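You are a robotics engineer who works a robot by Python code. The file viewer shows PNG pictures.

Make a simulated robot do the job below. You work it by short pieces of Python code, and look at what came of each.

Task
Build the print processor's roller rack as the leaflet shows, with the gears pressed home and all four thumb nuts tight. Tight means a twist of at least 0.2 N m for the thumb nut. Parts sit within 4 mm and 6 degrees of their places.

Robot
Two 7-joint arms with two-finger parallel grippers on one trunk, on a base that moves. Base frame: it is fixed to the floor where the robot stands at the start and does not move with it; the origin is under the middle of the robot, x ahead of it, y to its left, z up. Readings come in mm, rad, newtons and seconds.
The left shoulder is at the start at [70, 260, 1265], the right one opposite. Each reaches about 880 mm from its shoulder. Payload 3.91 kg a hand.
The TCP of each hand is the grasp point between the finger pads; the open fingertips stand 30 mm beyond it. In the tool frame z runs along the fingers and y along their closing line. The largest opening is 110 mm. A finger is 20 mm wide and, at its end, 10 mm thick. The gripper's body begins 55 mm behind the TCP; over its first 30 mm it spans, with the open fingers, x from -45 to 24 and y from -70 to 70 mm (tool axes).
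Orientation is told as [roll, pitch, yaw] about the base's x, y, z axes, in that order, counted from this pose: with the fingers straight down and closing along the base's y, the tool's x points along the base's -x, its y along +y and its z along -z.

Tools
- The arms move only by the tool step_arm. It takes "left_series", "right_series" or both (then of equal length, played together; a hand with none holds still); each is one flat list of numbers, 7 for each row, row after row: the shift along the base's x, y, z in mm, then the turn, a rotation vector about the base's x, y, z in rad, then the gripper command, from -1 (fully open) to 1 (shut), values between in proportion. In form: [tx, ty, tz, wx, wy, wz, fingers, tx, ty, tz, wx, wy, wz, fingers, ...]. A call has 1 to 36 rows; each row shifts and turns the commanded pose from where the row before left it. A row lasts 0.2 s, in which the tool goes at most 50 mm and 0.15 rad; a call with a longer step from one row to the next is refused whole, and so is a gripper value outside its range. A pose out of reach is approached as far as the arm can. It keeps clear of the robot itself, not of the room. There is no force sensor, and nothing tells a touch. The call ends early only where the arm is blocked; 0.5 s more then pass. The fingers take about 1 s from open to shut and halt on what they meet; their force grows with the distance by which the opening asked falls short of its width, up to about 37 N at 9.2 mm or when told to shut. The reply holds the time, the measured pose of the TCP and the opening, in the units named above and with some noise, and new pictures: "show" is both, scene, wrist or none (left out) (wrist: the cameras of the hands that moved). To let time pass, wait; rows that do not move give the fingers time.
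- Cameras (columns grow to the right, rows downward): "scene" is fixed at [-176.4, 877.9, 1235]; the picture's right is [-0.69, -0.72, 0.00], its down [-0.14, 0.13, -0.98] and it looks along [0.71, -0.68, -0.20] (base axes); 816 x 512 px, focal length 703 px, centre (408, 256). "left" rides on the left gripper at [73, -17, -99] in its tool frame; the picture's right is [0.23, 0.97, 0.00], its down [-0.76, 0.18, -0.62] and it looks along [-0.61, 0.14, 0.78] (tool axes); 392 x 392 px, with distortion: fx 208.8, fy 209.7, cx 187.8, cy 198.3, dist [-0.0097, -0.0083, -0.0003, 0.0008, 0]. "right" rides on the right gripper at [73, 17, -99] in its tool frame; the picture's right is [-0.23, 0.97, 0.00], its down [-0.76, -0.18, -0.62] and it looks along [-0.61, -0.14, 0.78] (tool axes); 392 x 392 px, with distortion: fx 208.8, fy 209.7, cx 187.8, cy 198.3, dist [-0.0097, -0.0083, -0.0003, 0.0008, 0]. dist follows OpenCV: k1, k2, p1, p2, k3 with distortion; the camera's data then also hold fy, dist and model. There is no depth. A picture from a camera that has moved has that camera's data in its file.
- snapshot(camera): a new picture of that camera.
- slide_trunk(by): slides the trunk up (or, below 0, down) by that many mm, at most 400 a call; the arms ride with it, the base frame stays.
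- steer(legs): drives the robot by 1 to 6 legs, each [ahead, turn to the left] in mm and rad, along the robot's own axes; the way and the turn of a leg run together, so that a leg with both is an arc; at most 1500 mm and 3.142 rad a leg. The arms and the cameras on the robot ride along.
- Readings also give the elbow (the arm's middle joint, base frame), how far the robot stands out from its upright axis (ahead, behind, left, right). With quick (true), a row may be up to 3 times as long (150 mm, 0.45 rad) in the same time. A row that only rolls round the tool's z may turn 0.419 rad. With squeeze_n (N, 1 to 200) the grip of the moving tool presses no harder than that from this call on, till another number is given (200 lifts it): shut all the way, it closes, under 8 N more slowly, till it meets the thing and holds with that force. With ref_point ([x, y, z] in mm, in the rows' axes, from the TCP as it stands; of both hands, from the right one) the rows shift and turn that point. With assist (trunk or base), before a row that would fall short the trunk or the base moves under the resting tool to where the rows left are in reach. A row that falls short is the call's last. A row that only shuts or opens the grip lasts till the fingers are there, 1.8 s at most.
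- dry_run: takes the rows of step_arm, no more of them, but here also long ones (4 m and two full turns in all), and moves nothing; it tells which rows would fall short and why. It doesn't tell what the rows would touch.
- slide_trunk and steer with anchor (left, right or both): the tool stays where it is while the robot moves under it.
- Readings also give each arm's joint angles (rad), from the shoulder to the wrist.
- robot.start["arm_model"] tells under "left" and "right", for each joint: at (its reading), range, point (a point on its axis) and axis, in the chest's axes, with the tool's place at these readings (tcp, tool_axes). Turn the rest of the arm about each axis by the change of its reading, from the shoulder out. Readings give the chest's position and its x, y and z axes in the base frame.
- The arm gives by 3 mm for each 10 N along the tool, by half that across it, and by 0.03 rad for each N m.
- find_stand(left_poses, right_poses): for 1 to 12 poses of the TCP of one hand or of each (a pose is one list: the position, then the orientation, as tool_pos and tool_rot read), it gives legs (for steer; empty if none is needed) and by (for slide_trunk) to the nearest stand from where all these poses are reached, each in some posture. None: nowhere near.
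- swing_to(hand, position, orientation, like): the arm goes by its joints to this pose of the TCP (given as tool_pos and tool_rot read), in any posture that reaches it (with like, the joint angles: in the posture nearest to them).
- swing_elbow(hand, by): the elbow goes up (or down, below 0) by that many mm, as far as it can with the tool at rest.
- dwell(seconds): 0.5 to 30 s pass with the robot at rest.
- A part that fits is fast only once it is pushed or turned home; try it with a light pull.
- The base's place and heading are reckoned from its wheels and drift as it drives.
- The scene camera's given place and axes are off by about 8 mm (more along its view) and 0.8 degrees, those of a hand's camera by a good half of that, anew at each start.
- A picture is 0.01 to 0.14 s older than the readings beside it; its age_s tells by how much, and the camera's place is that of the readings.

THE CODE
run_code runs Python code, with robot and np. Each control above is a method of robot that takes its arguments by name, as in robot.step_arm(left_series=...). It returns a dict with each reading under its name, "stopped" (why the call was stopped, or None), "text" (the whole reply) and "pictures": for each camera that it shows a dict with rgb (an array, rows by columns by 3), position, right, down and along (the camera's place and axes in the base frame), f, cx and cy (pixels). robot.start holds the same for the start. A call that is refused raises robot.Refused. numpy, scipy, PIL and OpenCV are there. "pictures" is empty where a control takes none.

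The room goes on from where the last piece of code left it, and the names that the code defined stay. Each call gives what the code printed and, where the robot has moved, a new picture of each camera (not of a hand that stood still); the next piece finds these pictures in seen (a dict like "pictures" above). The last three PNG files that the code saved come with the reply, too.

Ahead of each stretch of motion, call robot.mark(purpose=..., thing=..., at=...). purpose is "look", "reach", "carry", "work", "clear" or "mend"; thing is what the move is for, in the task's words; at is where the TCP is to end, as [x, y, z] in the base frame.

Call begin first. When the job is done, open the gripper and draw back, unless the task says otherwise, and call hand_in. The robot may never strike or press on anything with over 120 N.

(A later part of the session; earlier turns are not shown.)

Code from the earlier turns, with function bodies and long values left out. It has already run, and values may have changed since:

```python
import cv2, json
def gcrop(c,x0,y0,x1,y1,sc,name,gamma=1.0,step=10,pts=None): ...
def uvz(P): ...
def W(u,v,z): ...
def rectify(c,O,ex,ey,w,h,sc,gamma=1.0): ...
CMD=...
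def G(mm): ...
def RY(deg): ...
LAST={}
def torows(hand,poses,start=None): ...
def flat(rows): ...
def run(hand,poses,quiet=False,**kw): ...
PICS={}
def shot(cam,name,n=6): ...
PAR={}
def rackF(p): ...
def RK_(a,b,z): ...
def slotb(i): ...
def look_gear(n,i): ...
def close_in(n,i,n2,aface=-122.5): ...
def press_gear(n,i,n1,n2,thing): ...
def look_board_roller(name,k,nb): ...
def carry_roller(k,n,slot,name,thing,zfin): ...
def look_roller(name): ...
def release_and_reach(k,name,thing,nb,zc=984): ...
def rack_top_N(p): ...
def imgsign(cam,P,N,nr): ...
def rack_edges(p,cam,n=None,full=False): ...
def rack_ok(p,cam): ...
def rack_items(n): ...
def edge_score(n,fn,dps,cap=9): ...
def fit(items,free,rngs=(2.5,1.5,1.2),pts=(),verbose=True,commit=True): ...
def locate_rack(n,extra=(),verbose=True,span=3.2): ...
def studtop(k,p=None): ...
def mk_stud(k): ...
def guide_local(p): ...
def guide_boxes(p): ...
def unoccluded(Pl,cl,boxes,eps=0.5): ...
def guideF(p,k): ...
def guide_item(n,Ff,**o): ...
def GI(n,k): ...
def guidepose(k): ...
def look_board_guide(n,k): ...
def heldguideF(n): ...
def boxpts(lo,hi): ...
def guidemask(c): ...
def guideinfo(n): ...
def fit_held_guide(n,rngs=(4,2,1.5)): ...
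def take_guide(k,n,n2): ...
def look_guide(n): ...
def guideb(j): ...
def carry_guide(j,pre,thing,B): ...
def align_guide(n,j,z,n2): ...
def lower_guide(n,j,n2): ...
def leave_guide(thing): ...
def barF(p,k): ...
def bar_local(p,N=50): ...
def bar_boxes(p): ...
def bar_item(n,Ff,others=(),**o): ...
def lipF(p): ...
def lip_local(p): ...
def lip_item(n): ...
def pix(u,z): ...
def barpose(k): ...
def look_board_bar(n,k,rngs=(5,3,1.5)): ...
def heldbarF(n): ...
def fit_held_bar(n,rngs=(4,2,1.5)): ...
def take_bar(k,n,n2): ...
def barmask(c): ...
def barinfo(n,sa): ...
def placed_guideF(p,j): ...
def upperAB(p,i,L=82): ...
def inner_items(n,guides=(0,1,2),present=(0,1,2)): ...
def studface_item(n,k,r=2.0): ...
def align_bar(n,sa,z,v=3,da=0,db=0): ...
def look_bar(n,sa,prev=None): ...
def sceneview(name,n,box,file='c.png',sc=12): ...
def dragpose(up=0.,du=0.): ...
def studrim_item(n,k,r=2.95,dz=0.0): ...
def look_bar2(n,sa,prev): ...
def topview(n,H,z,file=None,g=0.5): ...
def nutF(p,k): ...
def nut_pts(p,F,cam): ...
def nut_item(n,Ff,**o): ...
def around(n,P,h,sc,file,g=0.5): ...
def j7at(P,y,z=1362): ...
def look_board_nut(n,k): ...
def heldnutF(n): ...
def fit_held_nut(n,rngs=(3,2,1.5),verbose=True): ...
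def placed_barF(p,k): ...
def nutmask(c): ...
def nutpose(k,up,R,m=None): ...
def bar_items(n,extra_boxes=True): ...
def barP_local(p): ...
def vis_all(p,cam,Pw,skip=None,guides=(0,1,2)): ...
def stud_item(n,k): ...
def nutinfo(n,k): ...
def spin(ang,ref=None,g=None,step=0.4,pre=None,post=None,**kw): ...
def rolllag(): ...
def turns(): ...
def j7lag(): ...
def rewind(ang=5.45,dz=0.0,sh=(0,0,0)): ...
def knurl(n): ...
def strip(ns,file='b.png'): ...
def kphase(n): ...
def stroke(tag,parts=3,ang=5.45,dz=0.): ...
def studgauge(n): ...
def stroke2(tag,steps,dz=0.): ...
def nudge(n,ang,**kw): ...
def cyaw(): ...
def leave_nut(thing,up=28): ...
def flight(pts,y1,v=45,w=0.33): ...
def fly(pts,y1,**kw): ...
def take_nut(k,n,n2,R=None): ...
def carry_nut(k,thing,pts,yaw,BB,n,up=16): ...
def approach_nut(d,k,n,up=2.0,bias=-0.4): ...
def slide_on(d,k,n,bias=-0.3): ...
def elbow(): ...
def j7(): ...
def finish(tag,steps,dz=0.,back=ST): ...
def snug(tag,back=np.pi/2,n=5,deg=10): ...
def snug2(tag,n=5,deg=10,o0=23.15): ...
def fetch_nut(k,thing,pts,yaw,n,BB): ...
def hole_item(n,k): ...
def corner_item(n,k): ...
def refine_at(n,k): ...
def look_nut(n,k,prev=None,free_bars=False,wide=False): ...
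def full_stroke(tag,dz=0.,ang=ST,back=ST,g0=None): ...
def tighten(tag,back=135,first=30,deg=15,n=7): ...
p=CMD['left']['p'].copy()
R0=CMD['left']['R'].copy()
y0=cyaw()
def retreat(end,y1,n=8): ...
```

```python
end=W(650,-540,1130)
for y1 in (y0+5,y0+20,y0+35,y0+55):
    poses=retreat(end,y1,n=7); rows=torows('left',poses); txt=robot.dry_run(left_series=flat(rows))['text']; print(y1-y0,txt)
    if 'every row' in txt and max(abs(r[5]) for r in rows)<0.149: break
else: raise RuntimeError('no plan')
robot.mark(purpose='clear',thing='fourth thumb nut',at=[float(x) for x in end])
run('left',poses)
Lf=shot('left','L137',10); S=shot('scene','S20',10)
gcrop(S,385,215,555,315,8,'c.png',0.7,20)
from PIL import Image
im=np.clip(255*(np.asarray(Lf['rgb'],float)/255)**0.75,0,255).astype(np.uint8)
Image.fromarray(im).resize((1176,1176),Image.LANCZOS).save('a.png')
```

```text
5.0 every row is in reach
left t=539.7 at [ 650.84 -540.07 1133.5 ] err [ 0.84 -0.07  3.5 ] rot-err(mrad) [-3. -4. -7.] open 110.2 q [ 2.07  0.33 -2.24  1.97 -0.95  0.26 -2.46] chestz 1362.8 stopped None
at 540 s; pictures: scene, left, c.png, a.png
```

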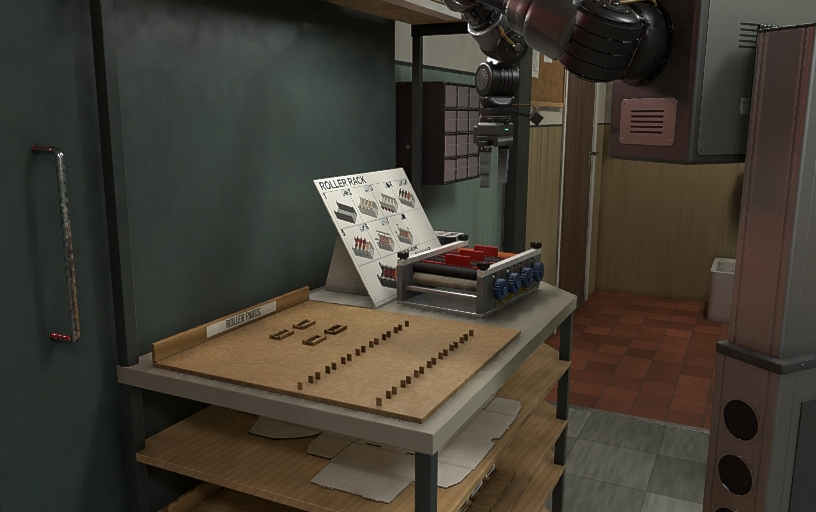

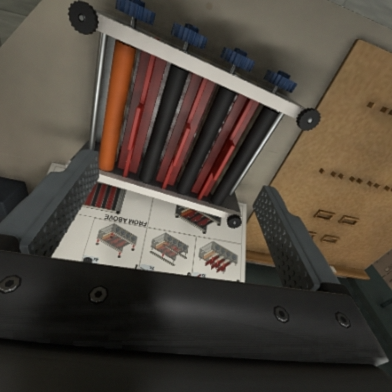

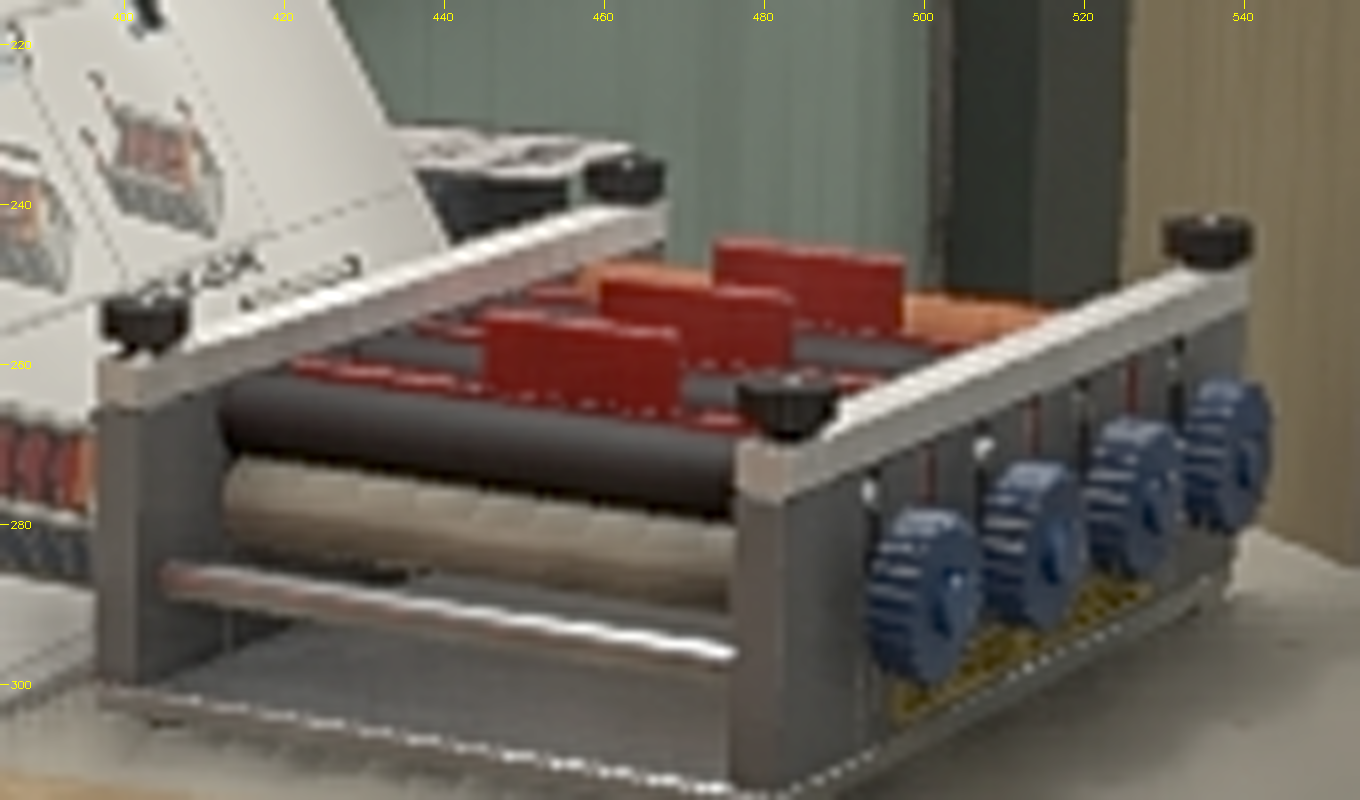

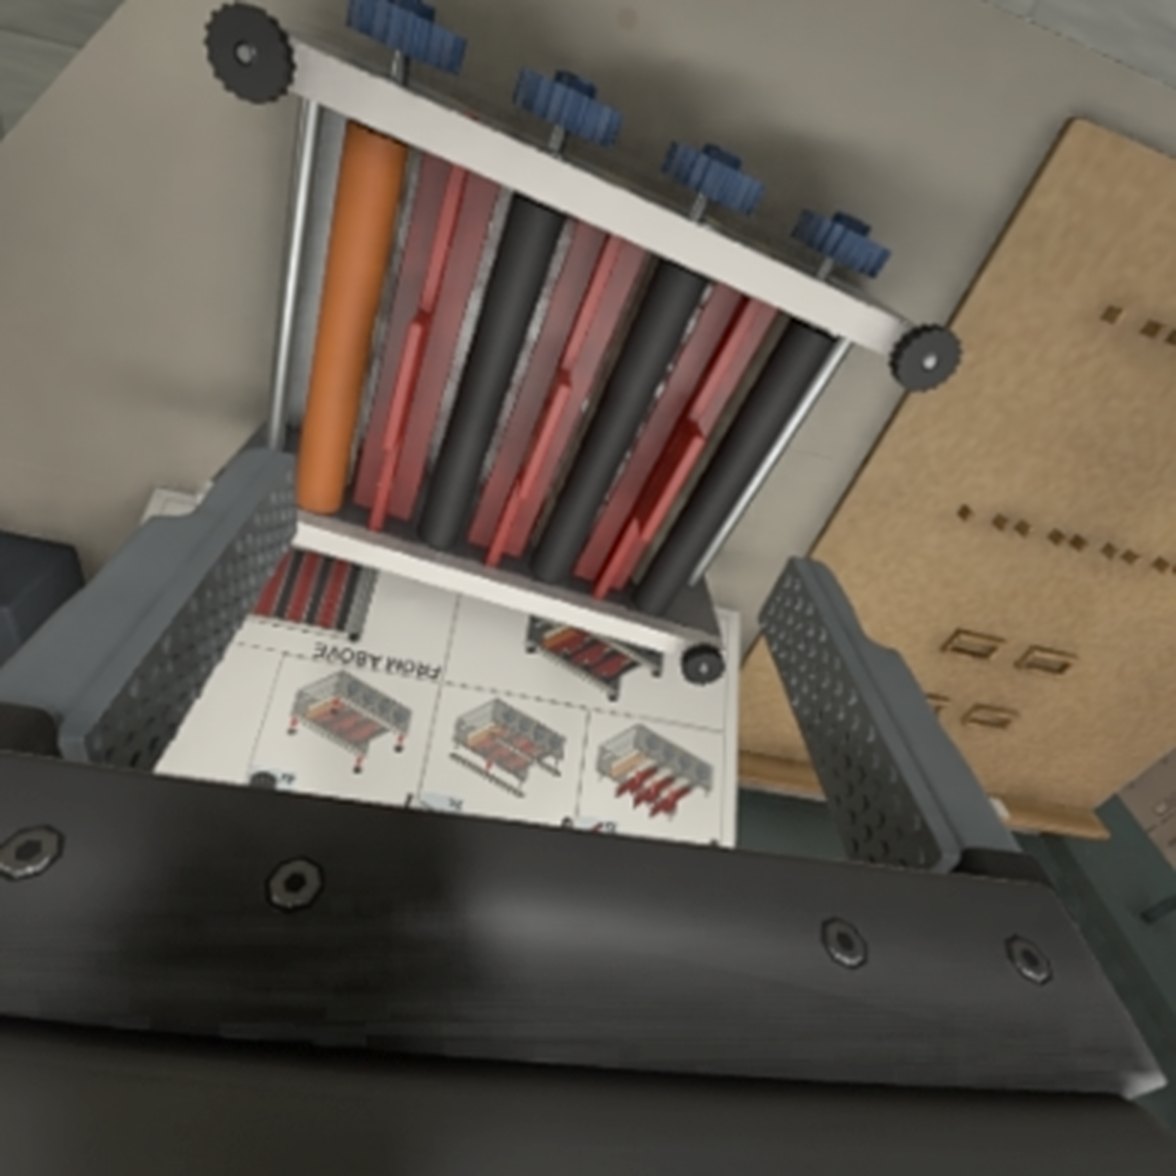

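```python
ims=[np.asarray(PICS[k]['rgb']).astype(np.uint8) for k in ['L1','R1','L2','L3','L4','L5']]
Image.fromarray(np.vstack([np.hstack(ims[:3]),np.hstack(ims[3:])])).save('a.png')
```

```text
at 540 s; pictures: a.png
```

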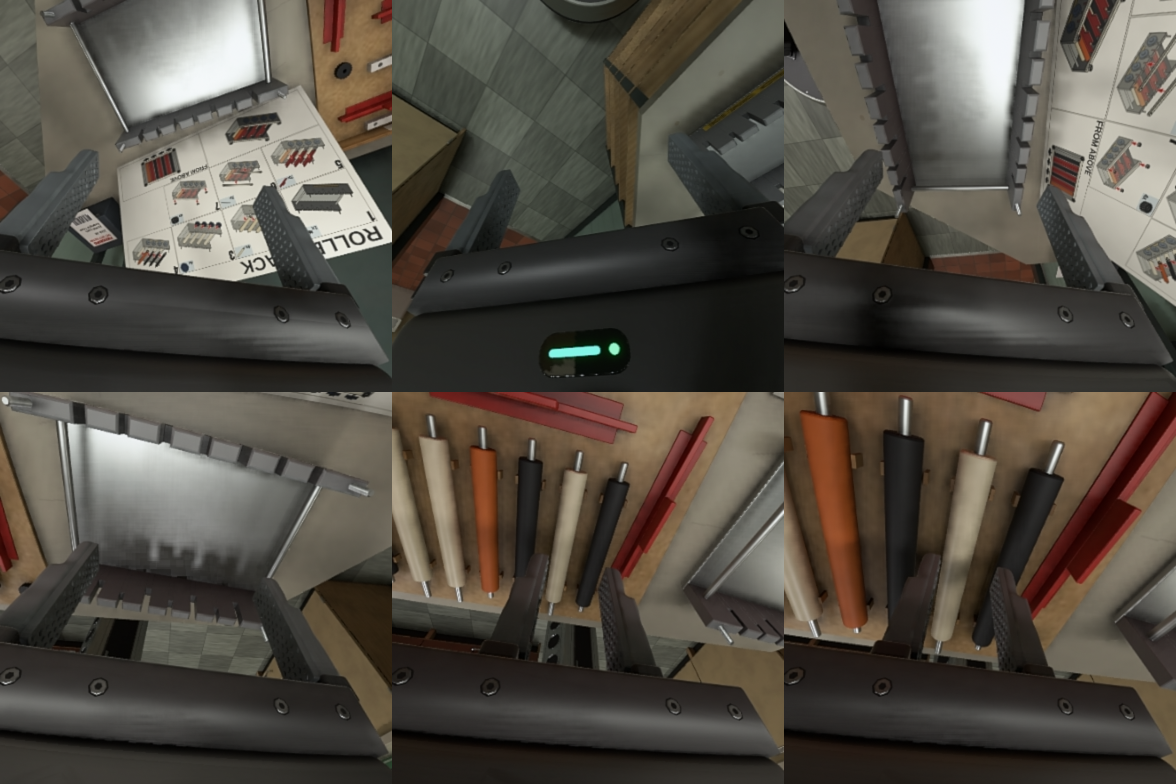

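```python
c=PICS['L137']; Rr=rackF(PAR)[1]
print(PAR['lowz'],[slotb(i) for i in range(4)])
# plan view at the height of the gear axes: x = -b (robot's right), y = -a (toward the robot)
O=RK_(-70,120,PAR['lowz'])
a=rectify(c,O,-Rr[:,1],-Rr[:,0],240,60,5,0.6).copy()
for av in (-100,-105,-110,-115,-120):
    y=int((-70-av)*5); cv2.line(a,(0,y),(30,y),(0,255,0),1); cv2.putText(a,str(av),(32,y+4),0,0.4,(0,255,0),1)
    cv2.line(a,(1170,y),(1200,y),(0,255,0),1)
Image.fromarray(a).save('a.png')
# leaflet
ey=W(838,0,850)-W(990,0,1107); ey/=np.linalg.norm(ey); ex=W(0,-1,0)-W(0,0,0)
b=rectify(PICS['L1'],W(990,-340,1107),ex,ey,460,310,3,0.9)
Image.fromarray(b).save('b.png')
```

```text
-32.20413459047141 [np.float64(98.67638740969241), np.float64(32.89212913656414), np.float64(-32.89212913656414), np.float64(-98.67638740969241)]
at 540 s; pictures: a.png, b.png
```

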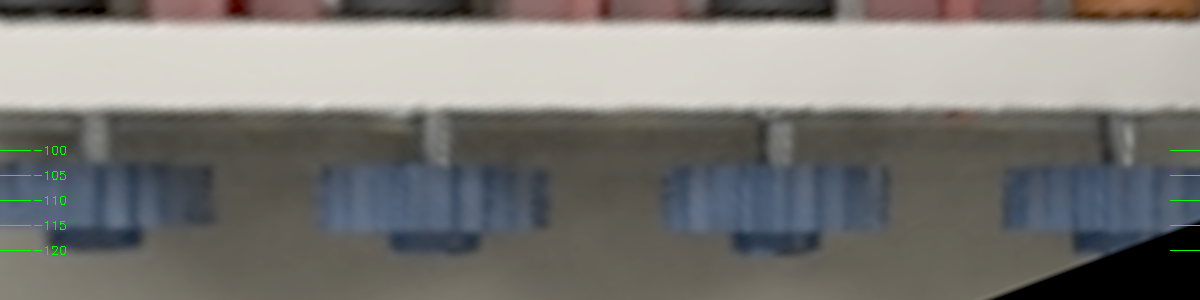

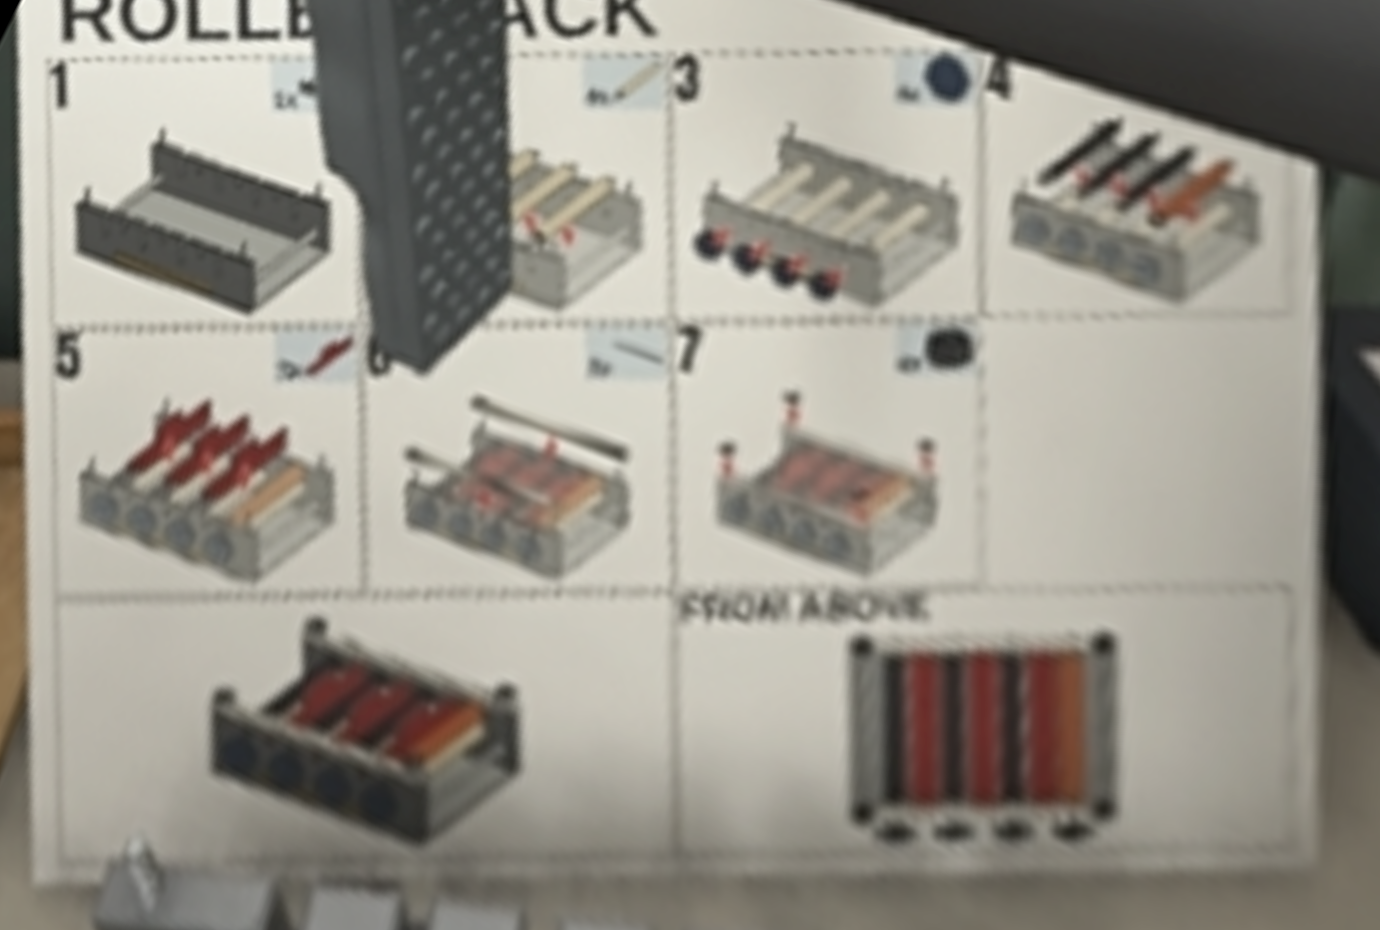

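Request:
hand_in()

```text
Handed in.
```

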